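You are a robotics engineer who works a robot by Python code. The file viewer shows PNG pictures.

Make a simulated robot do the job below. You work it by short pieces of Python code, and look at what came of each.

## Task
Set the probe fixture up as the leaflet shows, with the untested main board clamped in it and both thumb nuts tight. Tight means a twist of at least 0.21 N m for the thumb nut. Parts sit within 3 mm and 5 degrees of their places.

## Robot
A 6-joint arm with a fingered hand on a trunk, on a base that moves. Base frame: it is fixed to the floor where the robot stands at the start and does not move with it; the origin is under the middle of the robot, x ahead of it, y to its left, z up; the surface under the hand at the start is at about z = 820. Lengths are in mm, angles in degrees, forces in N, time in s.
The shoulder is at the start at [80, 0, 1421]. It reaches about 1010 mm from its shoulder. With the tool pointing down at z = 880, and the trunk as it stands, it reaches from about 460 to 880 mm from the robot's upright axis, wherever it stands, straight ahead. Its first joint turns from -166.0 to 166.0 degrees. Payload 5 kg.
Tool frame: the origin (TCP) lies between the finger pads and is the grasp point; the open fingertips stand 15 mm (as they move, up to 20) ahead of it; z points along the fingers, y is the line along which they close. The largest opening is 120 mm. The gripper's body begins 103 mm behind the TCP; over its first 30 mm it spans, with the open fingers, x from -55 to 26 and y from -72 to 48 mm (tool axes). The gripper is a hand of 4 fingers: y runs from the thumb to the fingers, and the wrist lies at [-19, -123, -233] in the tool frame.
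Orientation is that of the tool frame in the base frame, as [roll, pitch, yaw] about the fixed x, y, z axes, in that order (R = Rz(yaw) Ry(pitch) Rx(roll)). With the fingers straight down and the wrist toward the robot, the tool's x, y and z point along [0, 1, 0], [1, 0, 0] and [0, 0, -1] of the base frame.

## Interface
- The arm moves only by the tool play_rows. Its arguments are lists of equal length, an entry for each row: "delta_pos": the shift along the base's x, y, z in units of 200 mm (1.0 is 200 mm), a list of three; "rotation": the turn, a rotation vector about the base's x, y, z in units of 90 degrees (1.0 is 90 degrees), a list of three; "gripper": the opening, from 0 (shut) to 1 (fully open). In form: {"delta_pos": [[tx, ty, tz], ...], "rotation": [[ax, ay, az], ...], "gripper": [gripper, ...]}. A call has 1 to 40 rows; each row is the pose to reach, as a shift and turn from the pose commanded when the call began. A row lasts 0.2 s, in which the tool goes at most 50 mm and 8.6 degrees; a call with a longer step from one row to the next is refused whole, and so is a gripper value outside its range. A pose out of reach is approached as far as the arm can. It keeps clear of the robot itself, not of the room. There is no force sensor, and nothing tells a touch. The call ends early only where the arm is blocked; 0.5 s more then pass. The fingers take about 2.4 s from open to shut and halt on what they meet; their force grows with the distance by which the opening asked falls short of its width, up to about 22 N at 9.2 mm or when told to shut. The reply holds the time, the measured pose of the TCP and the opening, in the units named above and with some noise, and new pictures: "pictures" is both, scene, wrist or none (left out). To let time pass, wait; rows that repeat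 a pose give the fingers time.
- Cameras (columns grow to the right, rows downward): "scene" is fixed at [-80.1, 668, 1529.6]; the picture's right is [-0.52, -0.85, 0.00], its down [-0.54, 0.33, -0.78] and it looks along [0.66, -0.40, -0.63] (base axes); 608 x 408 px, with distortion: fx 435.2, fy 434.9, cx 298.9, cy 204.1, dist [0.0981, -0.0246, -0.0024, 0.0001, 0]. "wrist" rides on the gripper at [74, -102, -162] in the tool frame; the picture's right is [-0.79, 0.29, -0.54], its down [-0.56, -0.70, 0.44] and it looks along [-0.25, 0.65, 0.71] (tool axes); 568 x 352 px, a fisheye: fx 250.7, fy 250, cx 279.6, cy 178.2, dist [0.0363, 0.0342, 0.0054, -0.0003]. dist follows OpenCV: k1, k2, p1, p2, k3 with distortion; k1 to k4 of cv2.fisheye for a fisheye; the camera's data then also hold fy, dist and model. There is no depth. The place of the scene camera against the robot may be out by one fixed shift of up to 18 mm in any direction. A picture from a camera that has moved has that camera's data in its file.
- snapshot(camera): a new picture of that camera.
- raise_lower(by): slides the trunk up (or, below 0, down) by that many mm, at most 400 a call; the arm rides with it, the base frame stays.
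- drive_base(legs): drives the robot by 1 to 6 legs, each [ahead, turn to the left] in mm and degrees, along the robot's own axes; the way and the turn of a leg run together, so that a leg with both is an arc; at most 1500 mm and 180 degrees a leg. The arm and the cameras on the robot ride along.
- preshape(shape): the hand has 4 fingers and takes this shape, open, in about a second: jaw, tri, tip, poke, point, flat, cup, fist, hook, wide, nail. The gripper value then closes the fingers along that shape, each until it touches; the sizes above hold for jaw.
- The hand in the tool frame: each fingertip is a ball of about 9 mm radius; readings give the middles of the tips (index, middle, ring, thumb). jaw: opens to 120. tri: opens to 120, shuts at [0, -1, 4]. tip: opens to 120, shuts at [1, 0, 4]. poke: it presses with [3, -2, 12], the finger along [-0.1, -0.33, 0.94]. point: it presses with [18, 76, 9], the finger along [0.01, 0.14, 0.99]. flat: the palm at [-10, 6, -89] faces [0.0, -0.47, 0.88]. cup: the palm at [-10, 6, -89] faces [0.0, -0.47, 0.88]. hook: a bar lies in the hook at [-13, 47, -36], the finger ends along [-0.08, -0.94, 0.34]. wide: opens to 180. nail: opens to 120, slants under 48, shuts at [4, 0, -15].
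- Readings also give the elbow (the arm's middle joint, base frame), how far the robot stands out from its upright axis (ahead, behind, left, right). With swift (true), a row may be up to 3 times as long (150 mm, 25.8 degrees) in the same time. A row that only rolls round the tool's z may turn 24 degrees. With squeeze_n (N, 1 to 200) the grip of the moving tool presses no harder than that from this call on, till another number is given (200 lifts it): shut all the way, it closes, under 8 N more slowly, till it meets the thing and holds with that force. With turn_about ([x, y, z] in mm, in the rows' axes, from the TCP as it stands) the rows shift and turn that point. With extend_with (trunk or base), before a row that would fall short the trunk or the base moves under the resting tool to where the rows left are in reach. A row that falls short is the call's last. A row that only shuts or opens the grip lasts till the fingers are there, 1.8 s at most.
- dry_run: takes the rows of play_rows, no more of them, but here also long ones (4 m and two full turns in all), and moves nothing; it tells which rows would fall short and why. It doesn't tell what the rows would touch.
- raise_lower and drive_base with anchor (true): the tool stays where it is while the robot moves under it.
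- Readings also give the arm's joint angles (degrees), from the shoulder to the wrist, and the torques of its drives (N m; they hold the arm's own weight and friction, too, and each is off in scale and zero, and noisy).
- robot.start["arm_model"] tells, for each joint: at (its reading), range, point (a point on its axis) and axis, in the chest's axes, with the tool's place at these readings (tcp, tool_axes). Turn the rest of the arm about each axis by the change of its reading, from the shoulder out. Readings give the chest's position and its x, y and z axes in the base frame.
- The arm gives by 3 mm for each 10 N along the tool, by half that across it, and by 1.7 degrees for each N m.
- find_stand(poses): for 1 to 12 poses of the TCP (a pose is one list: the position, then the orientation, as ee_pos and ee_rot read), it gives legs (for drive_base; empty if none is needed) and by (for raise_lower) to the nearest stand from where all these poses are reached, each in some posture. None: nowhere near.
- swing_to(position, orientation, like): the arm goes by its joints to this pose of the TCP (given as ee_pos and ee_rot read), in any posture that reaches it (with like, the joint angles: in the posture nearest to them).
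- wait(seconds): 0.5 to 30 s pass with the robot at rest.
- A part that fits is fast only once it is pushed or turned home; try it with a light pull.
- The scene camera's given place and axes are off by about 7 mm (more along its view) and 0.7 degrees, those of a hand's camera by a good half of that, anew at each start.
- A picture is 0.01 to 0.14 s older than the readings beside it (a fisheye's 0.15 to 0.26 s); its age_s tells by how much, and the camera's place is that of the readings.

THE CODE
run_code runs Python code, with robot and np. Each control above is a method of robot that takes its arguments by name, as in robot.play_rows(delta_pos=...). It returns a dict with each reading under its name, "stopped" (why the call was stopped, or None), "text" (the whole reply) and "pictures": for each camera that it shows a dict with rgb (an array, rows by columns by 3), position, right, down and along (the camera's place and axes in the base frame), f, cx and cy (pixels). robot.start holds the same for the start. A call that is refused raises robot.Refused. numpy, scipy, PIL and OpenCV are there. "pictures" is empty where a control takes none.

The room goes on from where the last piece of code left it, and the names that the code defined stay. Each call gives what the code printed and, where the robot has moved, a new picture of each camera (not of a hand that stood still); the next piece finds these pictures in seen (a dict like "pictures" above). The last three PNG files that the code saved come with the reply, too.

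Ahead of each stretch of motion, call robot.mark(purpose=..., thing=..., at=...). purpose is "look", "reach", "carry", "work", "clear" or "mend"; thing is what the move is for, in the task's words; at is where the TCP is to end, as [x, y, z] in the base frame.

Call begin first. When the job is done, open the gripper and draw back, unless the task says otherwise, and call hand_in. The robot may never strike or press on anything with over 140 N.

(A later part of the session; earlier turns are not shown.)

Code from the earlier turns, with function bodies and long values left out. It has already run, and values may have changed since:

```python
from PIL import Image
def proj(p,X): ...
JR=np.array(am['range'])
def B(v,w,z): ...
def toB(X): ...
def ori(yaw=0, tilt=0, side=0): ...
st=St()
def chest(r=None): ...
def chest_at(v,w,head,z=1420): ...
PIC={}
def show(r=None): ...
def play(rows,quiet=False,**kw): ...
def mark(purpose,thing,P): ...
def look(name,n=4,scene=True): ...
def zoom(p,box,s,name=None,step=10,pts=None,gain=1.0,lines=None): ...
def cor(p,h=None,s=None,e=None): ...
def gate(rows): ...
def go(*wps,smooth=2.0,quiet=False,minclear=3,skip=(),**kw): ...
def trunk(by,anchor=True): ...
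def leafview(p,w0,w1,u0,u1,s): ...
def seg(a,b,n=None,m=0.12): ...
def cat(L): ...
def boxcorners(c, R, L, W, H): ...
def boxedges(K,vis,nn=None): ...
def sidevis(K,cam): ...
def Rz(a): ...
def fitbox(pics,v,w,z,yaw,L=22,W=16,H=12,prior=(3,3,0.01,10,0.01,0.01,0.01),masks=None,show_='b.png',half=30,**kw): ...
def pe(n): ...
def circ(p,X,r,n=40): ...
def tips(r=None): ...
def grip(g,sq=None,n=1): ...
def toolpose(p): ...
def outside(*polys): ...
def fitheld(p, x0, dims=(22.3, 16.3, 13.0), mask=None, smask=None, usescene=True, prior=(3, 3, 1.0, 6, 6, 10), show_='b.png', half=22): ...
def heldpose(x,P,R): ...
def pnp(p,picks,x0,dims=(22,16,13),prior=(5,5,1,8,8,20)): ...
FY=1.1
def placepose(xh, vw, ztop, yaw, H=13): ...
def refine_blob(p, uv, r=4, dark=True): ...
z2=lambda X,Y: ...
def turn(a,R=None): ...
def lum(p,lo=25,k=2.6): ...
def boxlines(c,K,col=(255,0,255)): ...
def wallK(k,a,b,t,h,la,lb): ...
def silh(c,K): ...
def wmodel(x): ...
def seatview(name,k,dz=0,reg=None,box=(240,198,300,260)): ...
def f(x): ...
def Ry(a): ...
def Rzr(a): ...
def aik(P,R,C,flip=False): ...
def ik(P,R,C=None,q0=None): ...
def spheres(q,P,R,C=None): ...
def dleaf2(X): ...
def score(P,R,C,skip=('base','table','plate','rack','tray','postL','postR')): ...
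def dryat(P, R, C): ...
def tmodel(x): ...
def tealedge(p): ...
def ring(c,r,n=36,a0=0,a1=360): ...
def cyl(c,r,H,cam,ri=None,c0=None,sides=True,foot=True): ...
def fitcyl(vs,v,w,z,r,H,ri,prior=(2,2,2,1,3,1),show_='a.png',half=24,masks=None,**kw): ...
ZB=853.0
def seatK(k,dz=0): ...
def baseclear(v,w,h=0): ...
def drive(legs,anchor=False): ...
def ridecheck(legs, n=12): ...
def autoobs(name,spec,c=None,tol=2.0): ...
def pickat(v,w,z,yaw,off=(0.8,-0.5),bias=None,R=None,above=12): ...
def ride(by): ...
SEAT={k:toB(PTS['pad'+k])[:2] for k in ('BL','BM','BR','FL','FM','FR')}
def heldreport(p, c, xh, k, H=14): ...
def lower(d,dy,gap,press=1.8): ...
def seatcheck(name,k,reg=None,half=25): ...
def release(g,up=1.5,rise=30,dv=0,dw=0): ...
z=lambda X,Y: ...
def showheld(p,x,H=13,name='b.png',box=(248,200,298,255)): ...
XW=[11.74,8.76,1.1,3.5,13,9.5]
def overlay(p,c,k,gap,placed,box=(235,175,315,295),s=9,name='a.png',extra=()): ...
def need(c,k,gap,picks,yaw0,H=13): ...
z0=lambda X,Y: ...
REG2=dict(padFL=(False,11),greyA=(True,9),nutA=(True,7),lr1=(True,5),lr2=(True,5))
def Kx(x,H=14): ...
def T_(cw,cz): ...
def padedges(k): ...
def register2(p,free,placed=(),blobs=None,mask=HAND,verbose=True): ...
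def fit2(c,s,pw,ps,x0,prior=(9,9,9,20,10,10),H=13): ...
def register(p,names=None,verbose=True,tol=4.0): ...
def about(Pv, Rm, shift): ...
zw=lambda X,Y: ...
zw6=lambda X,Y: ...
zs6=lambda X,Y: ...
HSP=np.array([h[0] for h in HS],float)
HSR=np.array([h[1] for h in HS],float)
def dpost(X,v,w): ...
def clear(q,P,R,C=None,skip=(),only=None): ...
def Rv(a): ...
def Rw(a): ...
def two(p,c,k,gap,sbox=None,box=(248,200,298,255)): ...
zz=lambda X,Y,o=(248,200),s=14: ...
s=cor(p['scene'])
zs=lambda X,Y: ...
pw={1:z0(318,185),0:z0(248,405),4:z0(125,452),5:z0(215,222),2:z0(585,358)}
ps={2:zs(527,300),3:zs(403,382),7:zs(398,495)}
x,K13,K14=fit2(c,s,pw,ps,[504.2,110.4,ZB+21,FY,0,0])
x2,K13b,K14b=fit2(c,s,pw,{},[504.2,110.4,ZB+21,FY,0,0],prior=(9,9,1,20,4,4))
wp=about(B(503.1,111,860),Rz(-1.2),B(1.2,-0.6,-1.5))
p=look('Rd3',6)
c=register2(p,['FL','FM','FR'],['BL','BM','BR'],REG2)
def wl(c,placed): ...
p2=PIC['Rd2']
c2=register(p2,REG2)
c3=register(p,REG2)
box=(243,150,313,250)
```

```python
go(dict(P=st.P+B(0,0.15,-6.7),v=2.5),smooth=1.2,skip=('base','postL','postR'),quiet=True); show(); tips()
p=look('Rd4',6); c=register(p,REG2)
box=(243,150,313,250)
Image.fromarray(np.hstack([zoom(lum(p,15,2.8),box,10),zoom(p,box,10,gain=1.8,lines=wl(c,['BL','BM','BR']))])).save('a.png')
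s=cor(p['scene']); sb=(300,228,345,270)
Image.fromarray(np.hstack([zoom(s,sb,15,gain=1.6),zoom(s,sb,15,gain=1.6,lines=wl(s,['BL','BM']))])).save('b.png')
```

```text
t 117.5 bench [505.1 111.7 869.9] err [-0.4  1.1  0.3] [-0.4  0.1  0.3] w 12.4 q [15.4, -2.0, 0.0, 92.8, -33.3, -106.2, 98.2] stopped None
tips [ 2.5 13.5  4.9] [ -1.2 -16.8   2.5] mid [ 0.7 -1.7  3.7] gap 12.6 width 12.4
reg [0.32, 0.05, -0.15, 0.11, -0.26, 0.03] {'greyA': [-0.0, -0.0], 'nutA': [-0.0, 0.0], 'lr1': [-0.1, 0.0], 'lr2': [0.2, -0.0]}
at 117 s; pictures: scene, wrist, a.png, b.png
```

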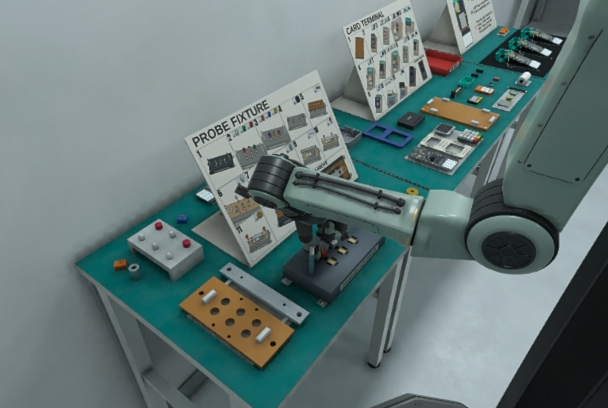

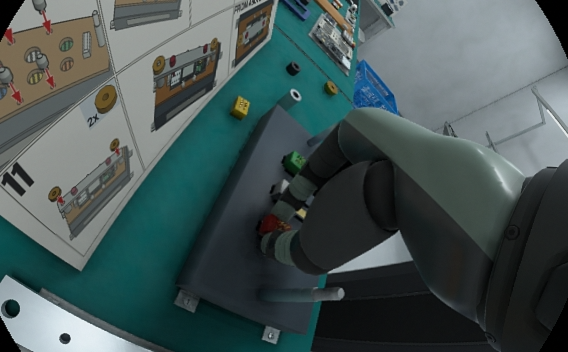

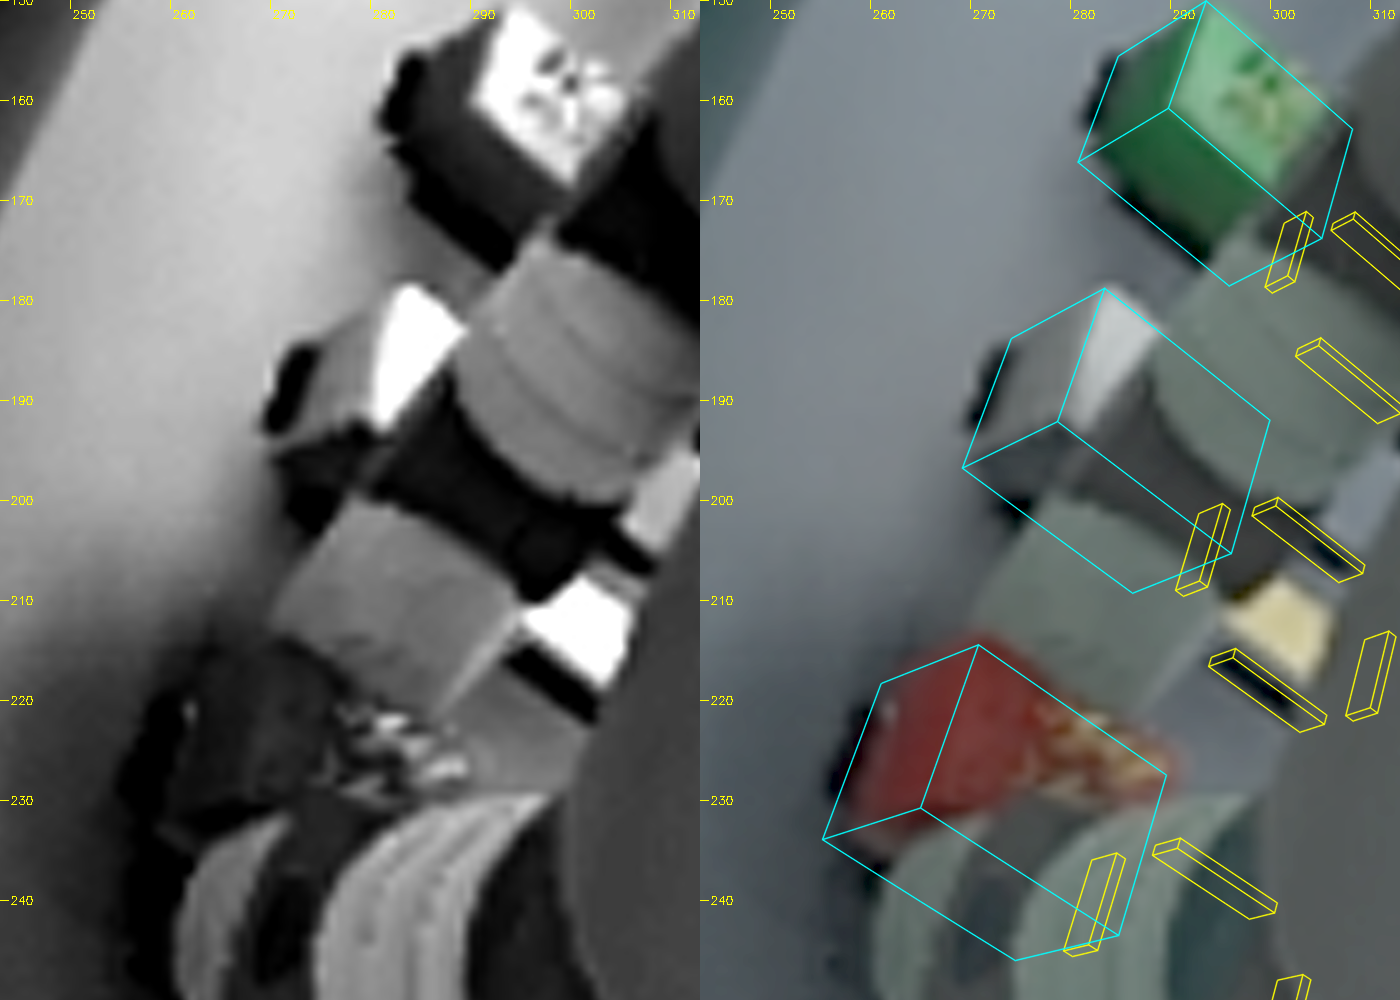

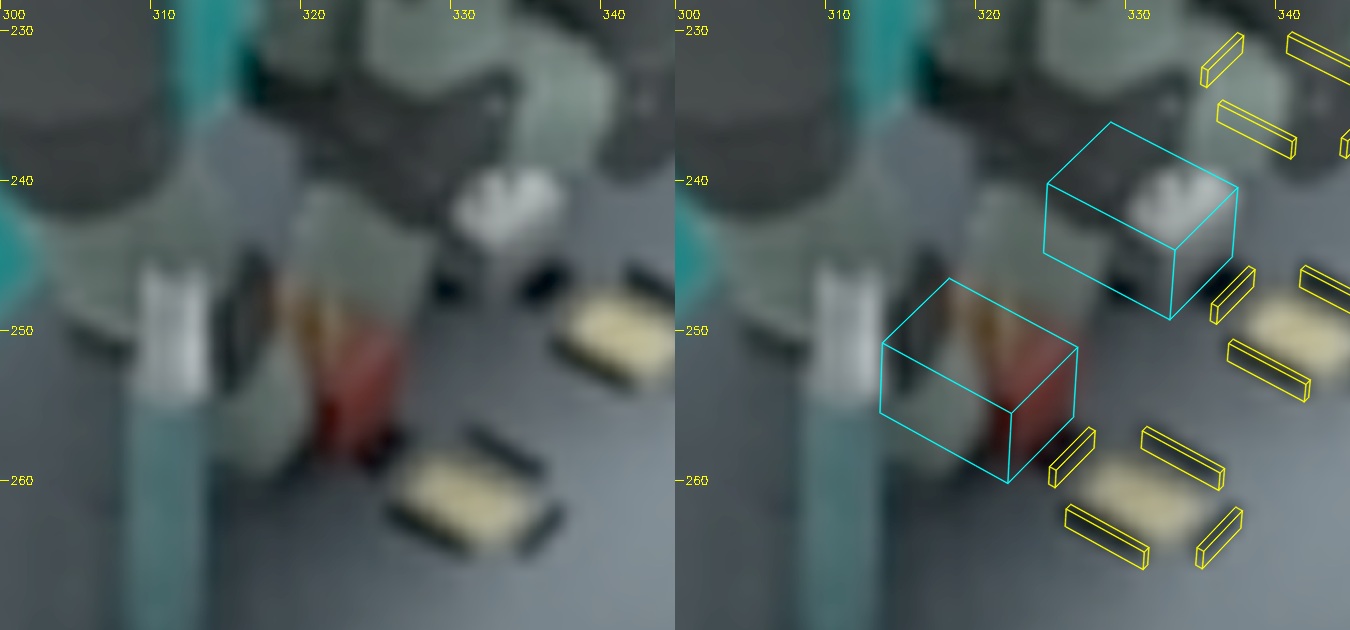

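```python
mark('clear','red block',st.P+B(0,2,40))
P0=st.P.copy(); R0=st.R.copy()
play([(P0+B(0,0.6,1.2),R0,st.g),(P0+B(0,1.5,1.8),R0,0.15),(P0+B(0,1.9,2.0),R0,0.15),(P0+B(0,2.0,2.2),R0,0.15)],quiet=True); show(); tips()
p=look('Rd5',4); c=register(p,REG2)
box=(243,150,313,250)
Image.fromarray(np.hstack([zoom(lum(p,15,2.8),box,10),zoom(p,box,10,gain=1.8,lines=wl(c,['BL','BM','BR']))])).save('a.png')
s=cor(p['scene']); sb=(300,228,345,270)
Image.fromarray(np.hstack([zoom(s,sb,15,gain=1.6),zoom(s,sb,15,gain=1.6,lines=wl(s,['BL','BM']))])).save('b.png')
```

```text
t 118.8 bench [506.2 111.2 870.7] err [ 0.8 -1.4 -1.1] [-0.4  0.1  0.3] w 17.9 q [15.2, -2.0, 0.0, 92.9, -33.3, -106.4, 98.3] stopped None
tips [ 2.1 18.1  4.4] [ -0.9 -20.3   4.1] mid [ 0.6 -1.1  4.2] gap 20.5 width 17.9
reg [0.47, -0.52, -0.79, 0.16, -0.03, -0.02] {'greyA': [-0.3, -0.4], 'nutA': [0.0, -0.0], 'lr1': [0.0, 0.0], 'lr2': [0.1, 0.2]}
at 119 s; pictures: scene, wrist, a.png, b.png
```

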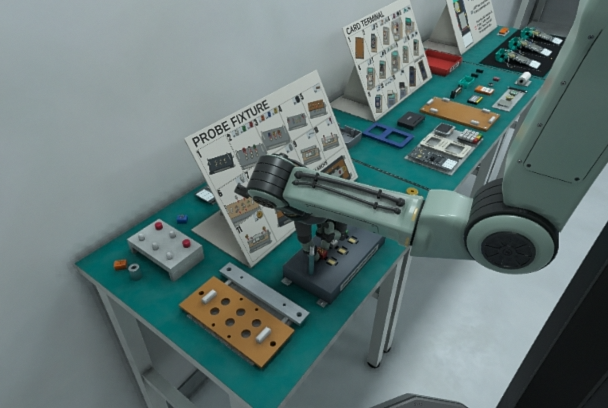

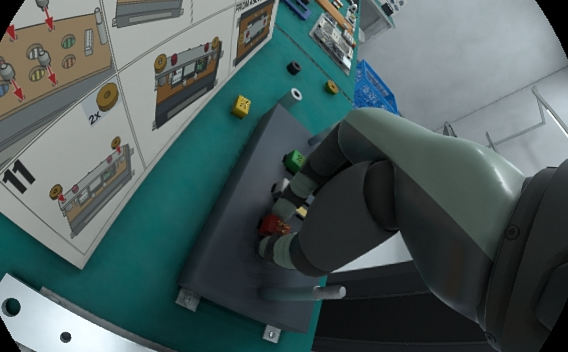

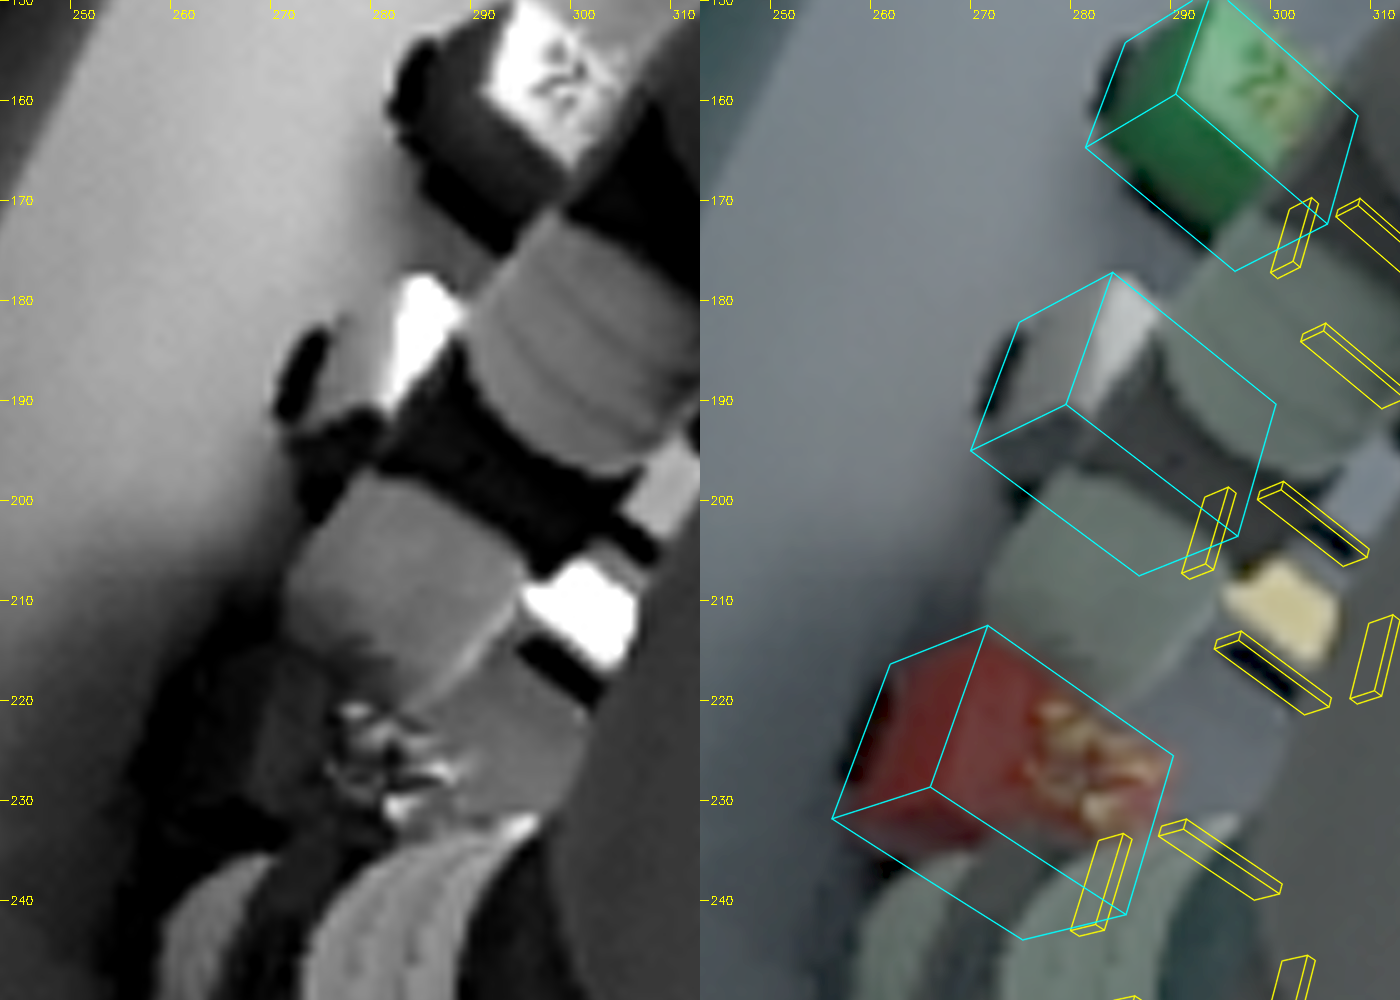

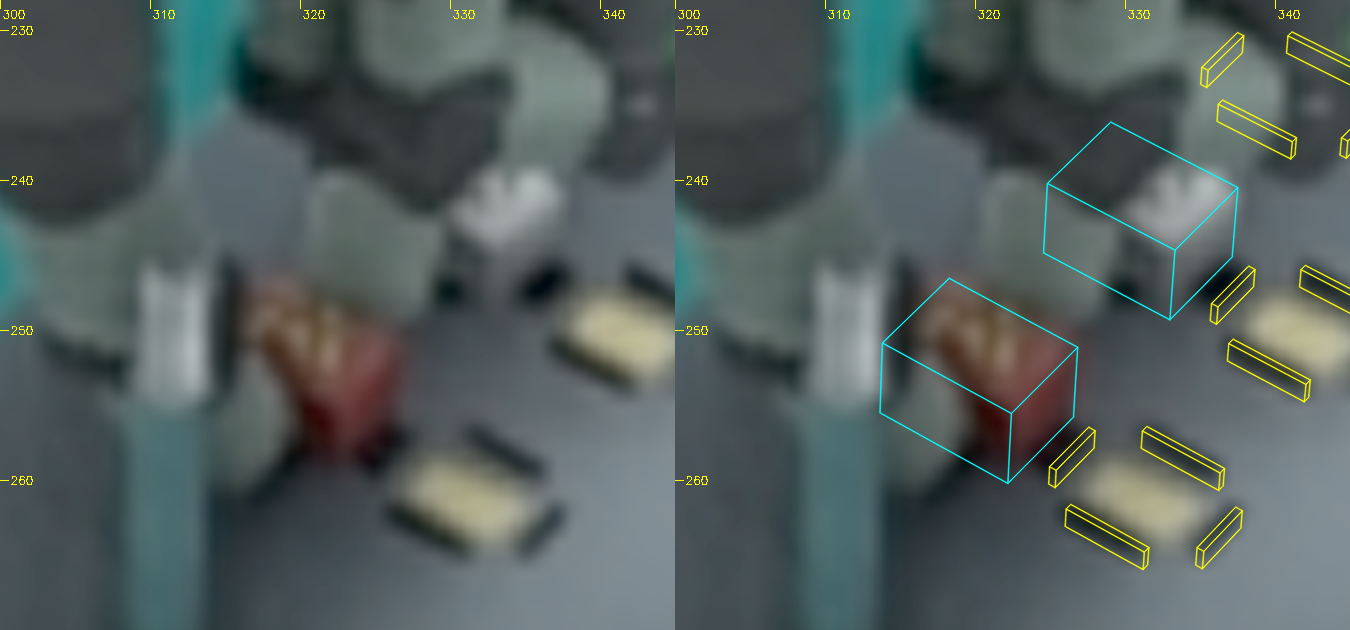

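```python
go(dict(P=st.P+B(0,0,12),v=4),dict(P=st.P+B(0,0,32),g=0.22,v=10),smooth=1.2,skip=('base','postL','postR'),quiet=True); show(); tips()
p=look('Rd6',6); c=register(p,REG2)
u=proj(c,seatK('BM')).mean(0).round(); box=(u[0]-40,u[1]-45,u[0]+30,u[1]+55)
Image.fromarray(np.hstack([zoom(lum(p,15,2.4),box,10),zoom(p,box,10,gain=1.8,lines=wl(c,['BL','BM','BR']))])).save('a.png')
s=cor(p['scene']); sb=(305,222,350,266)
Image.fromarray(np.hstack([zoom(s,sb,15,gain=1.6),zoom(s,sb,15,gain=1.6,lines=wl(s,['BL','BM','BR']))])).save('b.png')
```

```text
t 120.6 bench [504.1 112.2 904.2] err [-1.4 -0.4  0.4] [-0.4  0.1  0.3] w 28.1 q [15.1, -2.3, 0.0, 98.6, -34.3, -110.9, 95.2] stopped None
tips [ 0.5 21.9  4.9] [  0.7 -23.3   2.5] mid [ 0.6 -0.7  3.7] gap 27.3 width 28.1
reg [0.04, -0.63, -0.85, 0.22, 0.0, 0.01] {'greyA': [-0.1, -0.1], 'nutA': [-0.1, -0.1], 'lr1': [-0.0, 0.1], 'lr2': [0.3, 0.2]}
at 121 s; pictures: scene, wrist, a.png, b.png
```

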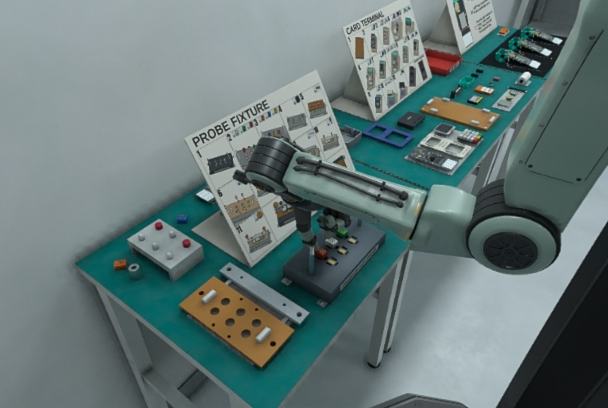

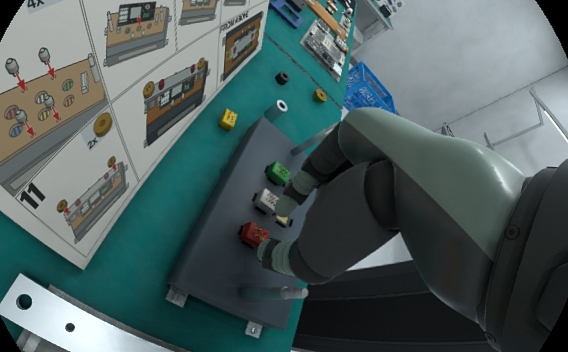

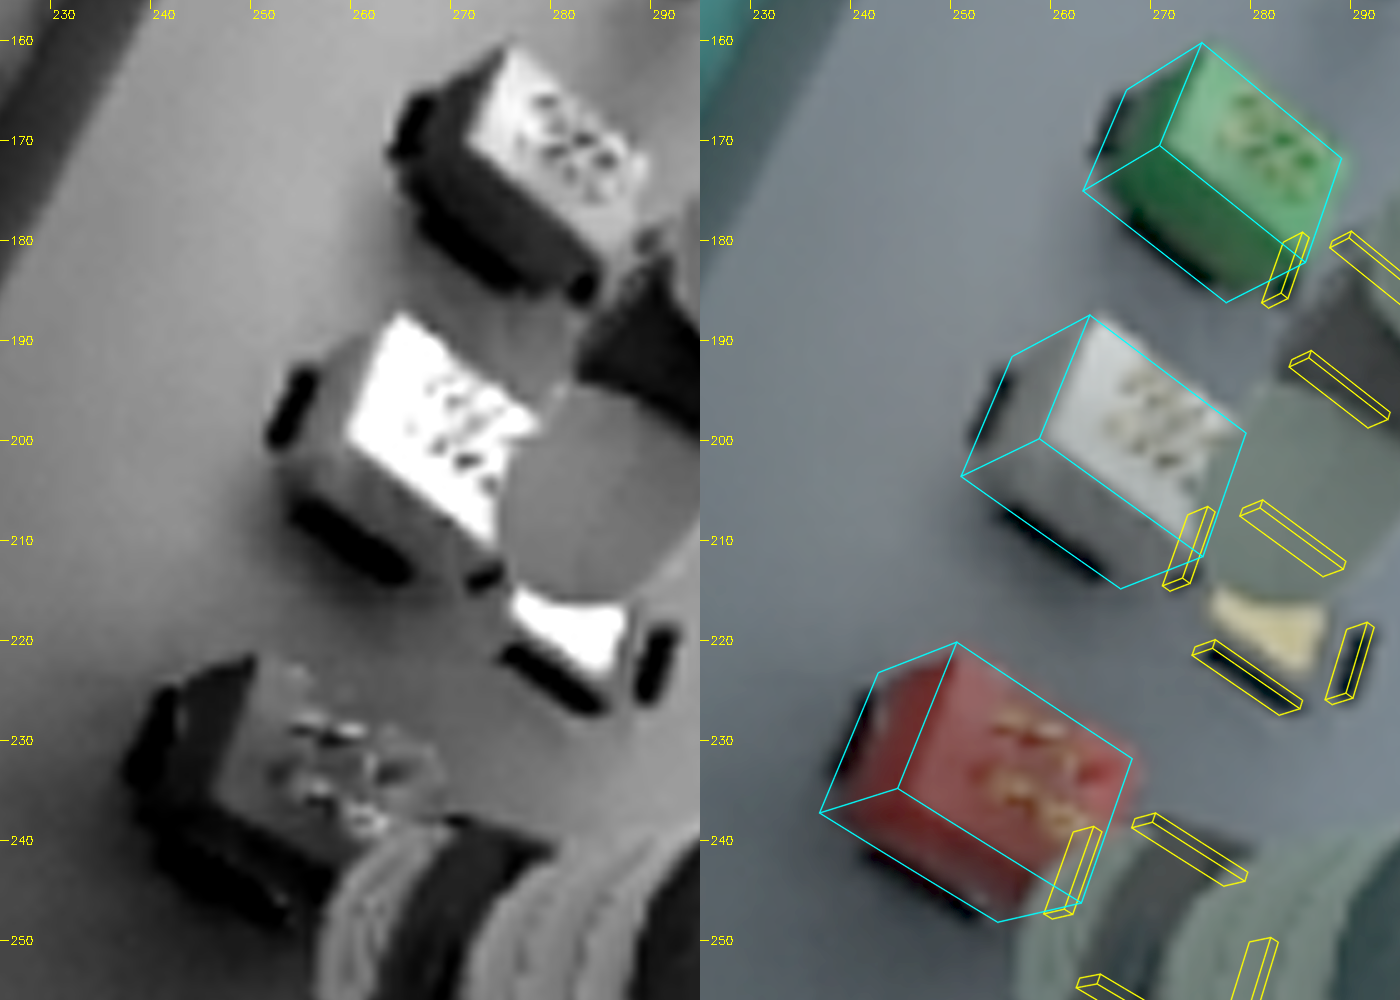

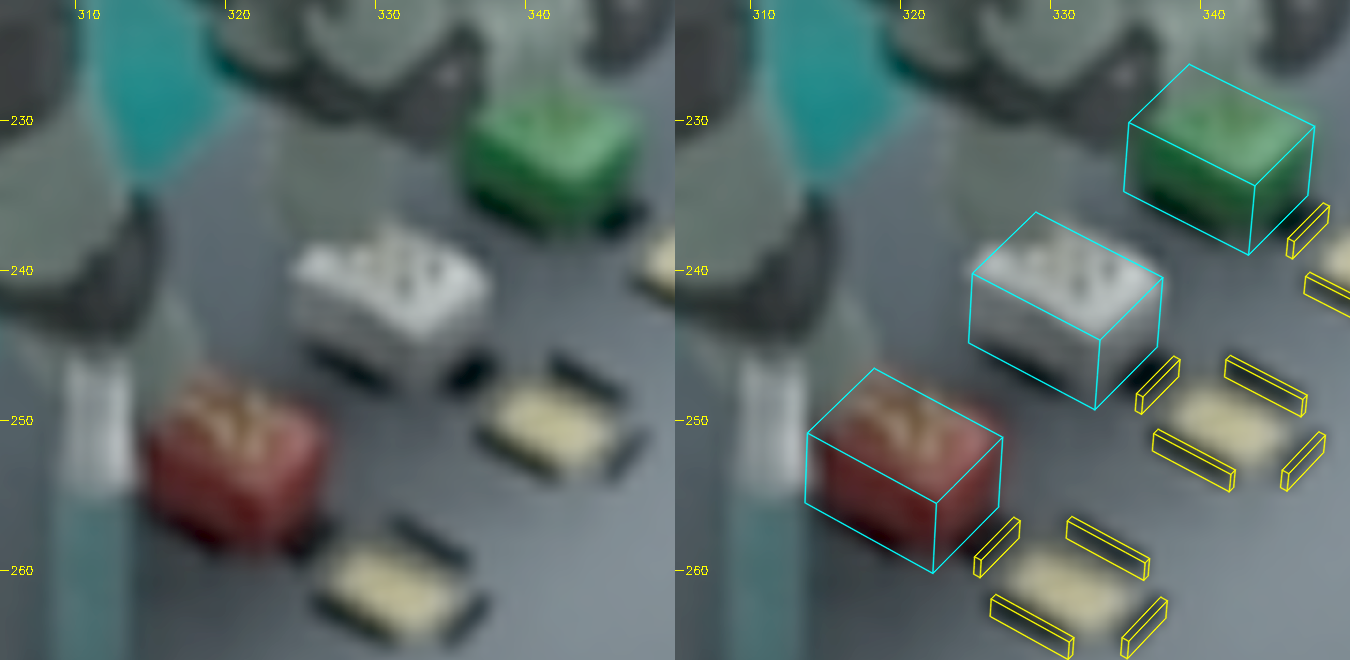

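```python
box=(230,210,280,256)
Image.fromarray(np.hstack([zoom(lum(p,12,3.2),box,14),zoom(p,box,14,gain=2.0)])).save('a.png')
for k in ('BL','BM','BR'):
    try:
        r=fitbox([c,s],*SEAT[k],ZB+14,FY)
        print(k,r)
    except Exception as e: print(k,e)
print(list(PIC))
```

```text
fit [503.36, 110.26, 867.0, 3.6, 22.0, 16.0, 12.0] n [66, 71] mad px 0.18
BL [503.4 110.3 867.    3.6  22.   16.   12. ]
fit [504.38, 69.76, 867.0, -0.43, 22.0, 16.0, 12.0] n [68, 84] mad px 0.18
BM [504.4  69.8 867.   -0.4  22.   16.   12. ]
fit [504.94, 29.55, 867.0, -1.0, 22.0, 16.0, 12.0] n [71, 51] mad px 0.12
BR [504.9  29.6 867.   -1.   22.   16.   12. ]
['L1', 'W0', 'S', 'L1t', 'V1', 'V2', 'R1', 'R2', 'R3', 'R4', 'R5', 'R6', 'R7', 'R8', 'R9', 'R10', 'G1', 'G2', 'G3', 'G4', 'G5', 'G6', 'G7', 'G8', 'G9', 'Wh0', 'Wh1', 'Wh2', 'Wh3', 'Wh4', 'Wh5', 'Wh6', 'Wh7', 'Wh8', 'Wh9', 'Wh10', 'Wh11', 'Rd1', 'Rd2', 'Rd3', 'Rd4', 'Rd5', 'Rd6']
at 121 s; pictures: a.png, b.png
```

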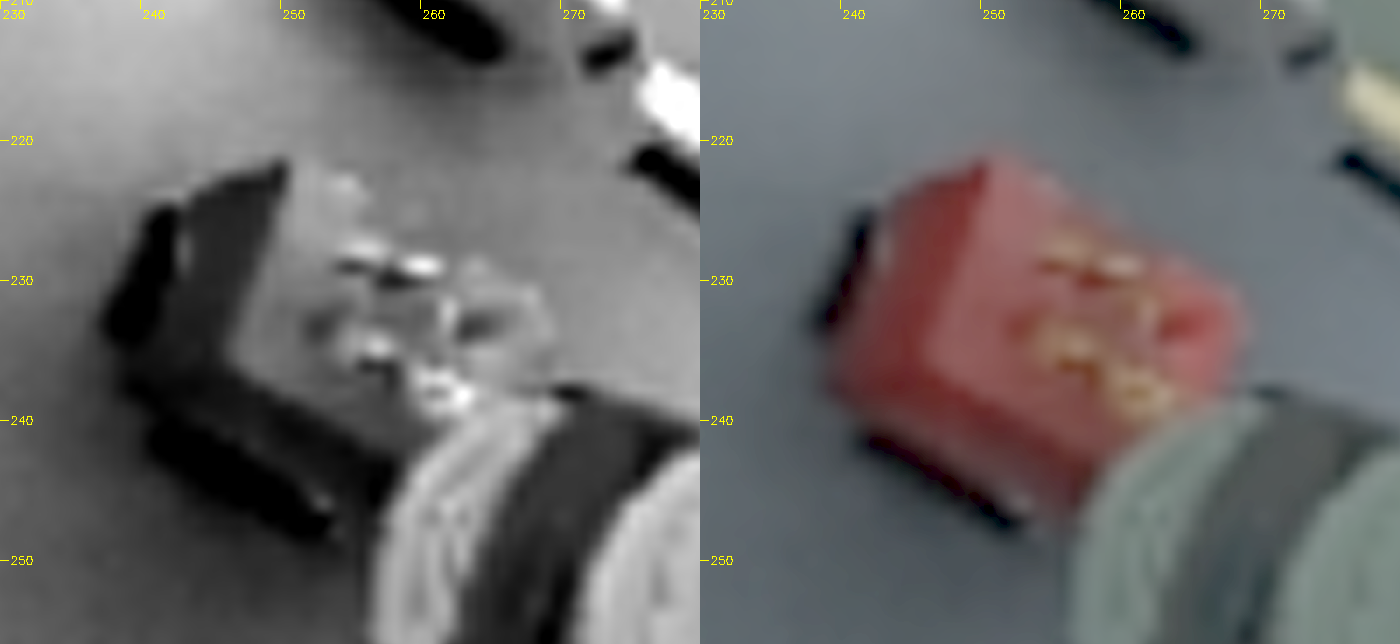

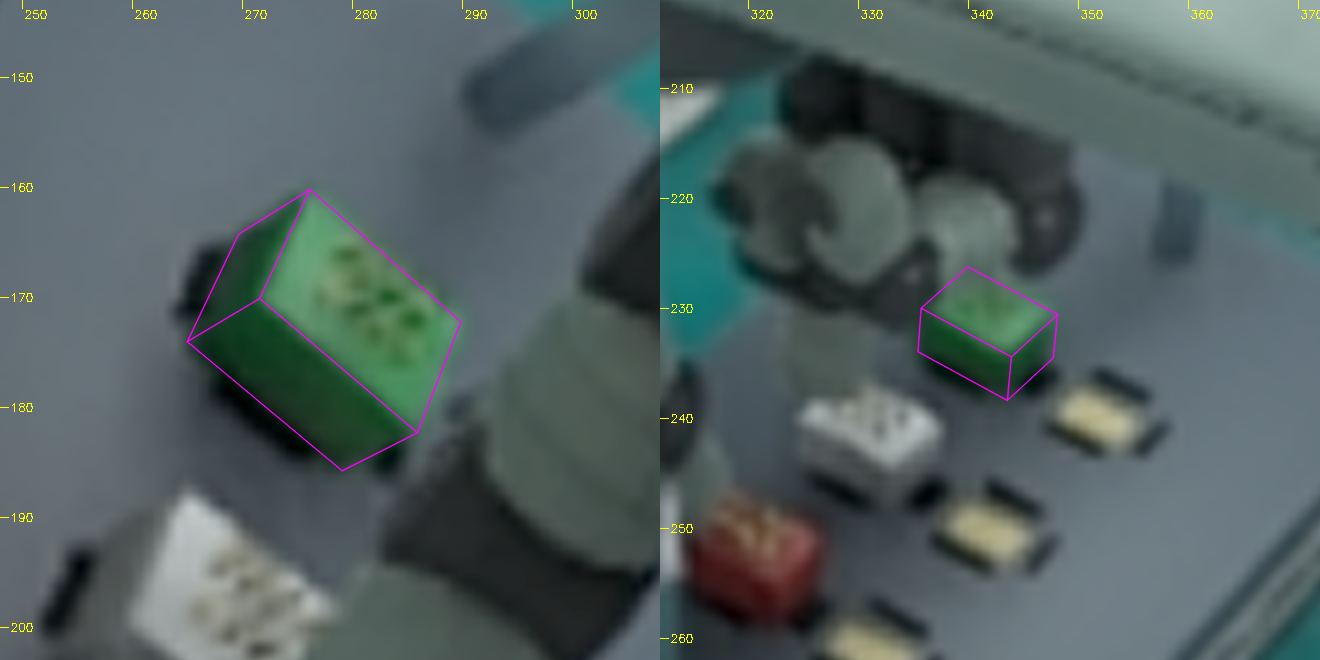

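```python
import time
print(JR)
poses={'orange':(B(832.7,375,837),ori(-40)),'blue':(B(847,200.3,837),ori(-51)),'yellow':(B(582.5,-17,837),ori(14)),
 'FR-90':(B(477.5,29.6,872),ori(-90)),'FM-90':(B(476.5,69.6,872),ori(-90)),'FL-90':(B(475.8,109.7,872),ori(-90)),
 'FR+90':(B(477.5,29.6,872),ori(90)),'FL+90':(B(475.8,109.7,872),ori(90))}
C0=chest(); print(toB(C0[:3,3]))
for z in (1400,1450,1500,1550):
    C=C0.copy(); C[2,3]=z; print('z',z)
    for k,(P,R) in poses.items():
        e,cl,kk,i,q=score(P,R,C); print('  ',k,'err',round(e,1),'clear',cl,kk,i,np.round(q).astype(int).tolist())
```

```text
[[-164.  164.]
 [ -66.  124.]
 [   0.    0.]
 [   2.  147.]
 [-164.  164.]
 [-115.  115.]
 [-172.  172.]]
[  99.2   98.5 1549.9]
z 1400
   orange err 0.0 clear 43.9 wall 26 [1, 41, 0, 48, -35, -76, 73]
   blue err 0.0 clear 18.5 leaf 38 [16, 34, 0, 59, -34, -78, 67]
   yellow err 0.0 clear 8.5 leaf 22 [64, -1, 0, 111, 27, -84, -45]
   FR-90 err 0.0 clear 133.7 leaf 20 [27, -10, 0, 126, -40, -112, 76]
   FM-90 err 1.6 clear 134.6 leaf 20 [19, -10, 0, 125, -41, -117, 82]
   FL-90 err 6.2 clear 133.0 sL 19 [11, -8, 0, 124, -42, -121, 87]
   FR+90 err 15.4 clear 127.5 leaf 30 [65, 5, 0, 109, 40, -130, -103]
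   FL+90 err 10.0 clear 129.0 leaf 30 [55, 0, 0, 116, 42, -125, -93]
z 1450
   orange err 0.0 clear 43.9 wall 26 [1, 44, 0, 33, -38, -67, 81]
   blue err 0.0 clear 18.5 leaf 38 [16, 36, 0, 48, -35, -71, 73]
   yellow err 0.0 clear 8.5 leaf 22 [64, -2, 0, 104, 28, -76, -49]
   FR-90 err 0.0 clear 133.7 leaf 20 [27, -12, 0, 119, -38, -105, 82]
   FM-90 err 0.0 clear 134.6 leaf 20 [19, -11, 0, 118, -39, -110, 88]
   FL-90 err 0.0 clear 133.0 sL 19 [11, -10, 0, 117, -39, -114, 94]
   FR+90 err 8.9 clear 127.5 leaf 30 [65, 4, 0, 103, 36, -124, -109]
   FL+90 err 3.5 clear 129.0 leaf 30 [55, -2, 0, 109, 38, -118, -99]
z 1500
   orange err 14.8 clear 43.9 wall 26 [1, 50, 0, 13, -43, -56, 91]
   blue err 0.0 clear 18.5 leaf 38 [16, 41, 0, 30, -39, -60, 82]
   yellow err 0.0 clear 8.5 leaf 22 [64, -3, 0, 95, 29, -69, -53]
   FR-90 err 0.0 clear 133.7 leaf 20 [27, -13, 0, 111, -37, -98, 87]
   FM-90 err 0.0 clear 134.6 leaf 20 [19, -12, 0, 111, -37, -103, 94]
   FL-90 err 0.0 clear 133.0 sL 19 [11, -11, 0, 109, -37, -108, 100]
   FR+90 err 2.1 clear 127.5 leaf 30 [65, 3, 0, 95, 34, -117, -115]
   FL+90 err 0.0 clear 129.0 leaf 30 [55, -3, 0, 102, 36, -112, -105]
z 1550
   orange err 43.9 clear 43.9 wall 26 [1, 47, 0, 13, -44, -54, 94]
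   blue err 20.4 clear 18.5 leaf 38 [16, 46, 0, 13, -45, -50, 92]
   yellow err 0.0 clear 8.5 leaf 22 [64, -2, 0, 86, 31, -61, -58]
   FR-90 err 0.0 clear 133.7 leaf 20 [27, -12, 0, 102, -37, -92, 92]
   FM-90 err 0.0 clear 134.6 leaf 20 [19, -12, 0, 102, -37, -96, 99]
   FL-90 err 0.0 clear 133.0 sL 19 [11, -11, 0, 101, -36, -101, 105]
   FR+90 err 0.0 clear 127.5 leaf 30 [65, 3, 0, 86, 32, -110, -120]
   FL+90 err 0.0 clear 129.0 leaf 30 [55, -3, 0, 93, 34, -105, -110]
at 121 s; pictures: none, as the robot has not moved
```

```python
print(np.round(np.c_[HSP,HSR],1))
def leanR(yaw,back=0,left=0): return Rw(back)@Rv(-left)@ori(yaw) 
for b in (8,): print('tool z at back lean',toB(leanR(-90,b)[:,2])-toB(np.zeros(3)), 'now', toB(st.R[:,2]), 'left', toB(leanR(-90,0,8)[:,2]))
for z in (1400,1425,1450,1475,1500,1550):
    C=C0.copy(); C[2,3]=z; print('z',z)
    for k in ('FR','FM','FL'):
        out=[]
        for back in (-8,0,5,10):
            P=B(*SEAT[k],872); R=leanR(-90,back); q,e=ik(P,R,C,np.array([0,30,0,80,0,-70,0.])); cl=clear(q,P,R,C)
            out.append((back,round(e),int(round(q[1])),int(round(q[5])),cl['postL'][0] if k=='FL' else cl['postR'][0]))
        print('  ',k,out)
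```

```text
[[   0.   -17.     5.    10. ]
 [   0.    15.     5.    10. ]
 [   0.   -27.   -17.    12. ]
 [   0.    27.   -15.    11. ]
 [   0.   -38.   -55.    15.5]
 [   0.    38.   -42.    12. ]
 [  -2.   -33.   -78.    18. ]
 [   0.    41.   -70.    13. ]
 [ -12.    -4.   -56.    11. ]
 [ -33.    -8.   -65.    10. ]
 [ -14.    22.   -48.    12. ]
 [ -36.    20.   -55.    12. ]
 [ -14.    42.   -68.    12. ]
 [ -36.    40.   -72.    12. ]
 [   2.    18.  -105.    26. ]
 [ -32.    18.  -108.    26. ]
 [   0.   -25.  -112.    24. ]
 [ -30.   -25.  -125.    28. ]
 [ -19.   -60.  -150.    38. ]
 [ -19.   -82.  -178.    42. ]
 [  74.  -102.  -162.    12. ]
 [  82.  -116.  -177.    22. ]
 [  50.  -100.  -170.    12. ]
 [  25.   -90.  -170.    12. ]]
tool z at back lean [-0.1 -0.  -1. ] now [-0.1  0.  -1. ] left [ 0.  -0.1 -1. ]
z 1400
   FR [(-8, 0, -15, -105, 8.0), (0, 0, -10, -112, 3.4), (5, 1, -7, -116, 0.3), (10, 4, -4, -119, -2.0)]
   FM [(-8, 0, -14, -110, 39.9), (0, 2, -10, -117, 36.4), (5, 5, -7, -120, 35.0), (10, 9, -4, -124, 34.1)]
   FL [(-8, 0, -13, -115, 5.0), (0, 6, -8, -121, -0.8), (5, 10, -5, -125, -3.6), (10, 13, -3, -128, -5.3)]
z 1425
   FR [(-8, 0, -16, -101, 8.0), (0, 0, -11, -108, 3.4), (5, 0, -8, -113, 0.3), (10, 1, -5, -116, -2.0)]
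   FM [(-8, 0, -15, -106, 39.9), (0, 0, -11, -113, 36.4), (5, 2, -8, -117, 35.0), (10, 5, -5, -120, 34.1)]
   FL [(-8, 0, -14, -112, 5.0), (0, 3, -9, -118, -0.8), (5, 6, -7, -121, -3.6), (10, 10, -4, -125, -5.3)]
z 1450
   FR [(-8, 0, -17, -98, 8.0), (0, 0, -12, -105, 3.4), (5, 0, -9, -109, 0.3), (10, 0, -6, -113, -2.0)]
   FM [(-8, 0, -16, -103, 39.9), (0, 0, -11, -110, 36.4), (5, 0, -9, -114, 35.0), (10, 2, -6, -117, 34.1)]
   FL [(-8, 0, -15, -108, 5.0), (0, 0, -10, -114, -0.8), (5, 3, -7, -118, -3.6), (10, 6, -5, -121, -5.3)]
z 1475
   FR [(-8, 0, -17, -94, 8.0), (0, 0, -13, -102, 3.4), (5, 0, -10, -106, 0.3), (10, 0, -7, -110, -2.0)]
   FM [(-8, 0, -17, -100, 39.9), (0, 0, -12, -106, 36.4), (5, 0, -9, -110, 35.0), (10, 0, -6, -114, 34.1)]
   FL [(-8, 0, -15, -105, 5.0), (0, 0, -11, -111, -0.8), (5, 0, -8, -115, -3.6), (10, 3, -5, -118, -5.3)]
z 1500
   FR [(-8, 0, -17, -91, 8.0), (0, 0, -13, -98, 3.4), (5, 0, -10, -103, 0.3), (10, 0, -7, -106, -2.0)]
   FM [(-8, 0, -17, -96, 39.9), (0, 0, -12, -103, 36.4), (5, 0, -9, -107, 35.0), (10, 0, -7, -111, 34.1)]
   FL [(-8, 0, -15, -102, 5.0), (0, 0, -11, -108, -0.8), (5, 0, -8, -111, -3.6), (10, 0, -5, -115, -5.3)]
z 1550
   FR [(-8, 0, -17, -84, 8.0), (0, 0, -12, -92, 3.4), (5, 0, -10, -96, 0.3), (10, 0, -7, -100, -2.0)]
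   FM [(-8, 0, -16, -90, 39.9), (0, 0, -12, -96, 36.4), (5, 0, -9, -100, 35.0), (10, 0, -6, -104, 34.1)]
   FL [(-8, 0, -15, -95, 5.0), (0, 0, -11, -101, -0.8), (5, 0, -8, -104, -3.6), (10, 0, -5, -108, -5.3)]
at 121 s; pictures: none, as the robot has not moved
```

```python
Q0=np.array([0,30,0,80,0,-70,0.])
def margin(P,R,C,skip=('base','table','plate','rack','tray','postL','postR'),need=6):
    q,e=ik(P,R,C,Q0); 
    if e>0: return -e-1,q
    m=min(q[1]+11,115-abs(q[5]),(q[3]-20)/2,172-abs(q[6]),164-abs(q[4]))
    cl=min(v[0] for v in clear(q,P,R,C,skip).values())
    return (m if cl>need else min(m,cl-need)),q
S3={'orange':(B(832.7,375,837),ori(-40)),'blue':(B(847,200.3,837),ori(-51)),'yellow':(B(582.5,-17,837),ori(14)),
 'FR':(B(477.5,29.6,872),leanR(-90,-3)),'FM':(B(476.5,69.6,872),leanR(-90,0)),'FL':(B(475.8,109.7,872),leanR(-90,-8))}
res=[]
for v in range(0,111,10):
  for w in range(60,260,20):
    if baseclear(v,w).min()<15: continue
    for h in (0,15,30,45):
      for z in range(1300,1501,25):
        C=chest_at(v,w,h,z); m=999
        for k,(P,R) in S3.items():
            m=min(m,margin(P,R,C)[0])
            if m<-3: break
        res.append((round(m,1),v,w,h,z))
res.sort(reverse=True); print(res[:25])
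```

```text
[(np.float64(1.4), 50, 120, 30, 1400), (np.float64(0.9), 70, 100, 45, 1400), (np.float64(0.8), 80, 100, 45, 1400), (np.float64(0.8), 70, 100, 30, 1425), (np.float64(0.7), 80, 100, 45, 1425), (np.float64(0.6), 60, 100, 45, 1400), (np.float64(0.4), 90, 100, 45, 1400), (np.float64(0.2), 90, 80, 45, 1425), (np.float64(0.1), 80, 80, 30, 1425), (np.float64(0.0), 40, 120, 45, 1375), (np.float64(-0.3), 80, 100, 30, 1425), (np.float64(-0.4), 50, 120, 45, 1400), (np.float64(-0.7), 90, 100, 45, 1425), (np.float64(-1.0), 100, 100, 45, 1400), (np.float64(-1.0), 80, 100, 15, 1425), (np.float64(-1.1), 90, 80, 30, 1425), (np.float64(-1.1), 50, 120, 45, 1375), (np.float64(-1.2), 100, 80, 45, 1425), (np.float64(-1.2), 70, 100, 15, 1425), (np.float64(-1.4), 90, 100, 45, 1450), (np.float64(-1.5), 100, 60, 45, 1425), (np.float64(-1.7), 110, 60, 45, 1425), (np.float64(-1.7), 90, 100, 30, 1425), (np.float64(-1.7), 50, 120, 15, 1400), (np.float64(-1.8), 90, 100, 15, 1425)]
at 121 s; pictures: none, as the robot has not moved
```

```python
for z in (1500,1550,1600):
    C=C0.copy(); C[2,3]=z; print('z',z)
    for k in ('FR','FM','FL'):
        out=[]
        for back in (-16,-12,-8,-4,0,8):
            P=B(*SEAT[k],872); R=leanR(91,back); q,e=ik(P,R,C,Q0); cl=clear(q,P,R,C)
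            out.append((back,round(e),int(round(q[1])),int(round(q[5])),cl['postL'] if k=='FL' else cl['postR']))
        print('  ',k,out)
print(st.r['trunk travel left (down, up)'])
for k,b in (('FL',-12),('FM',0),('FR',-8)):
    print(k,dryat(B(*SEAT[k],872),leanR(91,b),chest()))
```

```text
z 1500
   FR [(-16, 0, -4, -110, (12.1, 23)), (-12, 0, -2, -112, (8.7, 23)), (-8, 0, -1, -114, (5.5, 23)), (-4, 1, 1, -116, (2.3, 23)), (0, 2, 3, -117, (-0.6, 23)), (8, 6, 7, -121, (-5.0, 23))]
   FM [(-16, 0, -8, -107, (41.4, 23)), (-12, 0, -6, -109, (39.7, 23)), (-8, 0, -4, -111, (38.1, 23)), (-4, 0, -2, -113, (36.8, 23)), (0, 0, 0, -115, (35.6, 23)), (8, 4, 4, -119, (34.1, 23))]
   FL [(-16, 0, -11, -103, (7.1, 31)), (-12, 0, -9, -105, (3.8, 31)), (-8, 0, -7, -108, (0.9, 31)), (-4, 0, -5, -110, (-1.1, 31)), (0, 0, -3, -112, (-2.3, 31)), (8, 1, 1, -116, (-1.0, 31))]
z 1550
   FR [(-16, 0, -4, -104, (12.1, 23)), (-12, 0, -2, -105, (8.7, 23)), (-8, 0, 0, -107, (5.5, 23)), (-4, 0, 2, -109, (2.3, 23)), (0, 0, 4, -110, (-0.6, 23)), (8, 0, 8, -113, (-5.0, 23))]
   FM [(-16, 0, -7, -100, (41.4, 23)), (-12, 0, -6, -102, (39.7, 23)), (-8, 0, -4, -104, (38.1, 23)), (-4, 0, -2, -106, (36.8, 23)), (0, 0, 0, -108, (35.6, 23)), (8, 0, 4, -112, (34.1, 23))]
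   FL [(-16, 0, -10, -96, (7.1, 31)), (-12, 0, -9, -99, (3.8, 31)), (-8, 0, -7, -101, (0.9, 31)), (-4, 0, -4, -103, (-1.1, 31)), (0, 0, -2, -105, (-2.3, 31)), (8, 0, 2, -109, (-1.0, 31))]
z 1600
   FR [(-16, 0, -2, -97, (12.1, 23)), (-12, 0, -1, -98, (8.7, 23)), (-8, 0, 1, -100, (5.5, 23)), (-4, 0, 3, -101, (2.3, 23)), (0, 0, 5, -103, (-0.6, 23)), (8, 0, 9, -105, (-5.0, 23))]
   FM [(-16, 0, -6, -94, (41.4, 23)), (-12, 0, -4, -95, (39.7, 23)), (-8, 0, -2, -97, (38.1, 23)), (-4, 0, 0, -99, (36.8, 23)), (0, 0, 2, -101, (35.6, 23)), (8, 0, 6, -104, (34.1, 23))]
   FL [(-16, 0, -9, -90, (7.1, 31)), (-12, 0, -7, -92, (3.8, 31)), (-8, 0, -5, -94, (0.9, 31)), (-4, 0, -3, -96, (-1.1, 31)), (0, 0, -1, -98, (-2.3, 31)), (8, 0, 3, -102, (-1.0, 31))]
[-828.0, 12.0]
FL would fall short: row 2, 3, 4, 5, 6, 7, 8, 9, 10, 11, 12, 13, 14, 15, 16, 17, 18, 19, 20, 21, 22, 23, 24 (row 2: joint 5 at its end (1 is at the shoulder); short by 1.0 m
FM would fall short: row 2, 3, 4, 5, 6, 7, 8, 9, 10, 11, 12, 13, 14, 15, 16, 17, 18, 19, 20, 21, 22, 23, 24 (row 2: joint 5 at its end (1 is at the shoulder); short by 1.0 m
FR would fall short: row 2, 3, 4, 5, 6, 7, 8, 9, 10, 11, 12, 13, 14, 15, 16, 17, 18, 19, 20, 21, 22, 23, 24 (row 2: joint 5 at its end (1 is at the shoulder); short by 1.0 m
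at 121 s; pictures: scene, wrist
```

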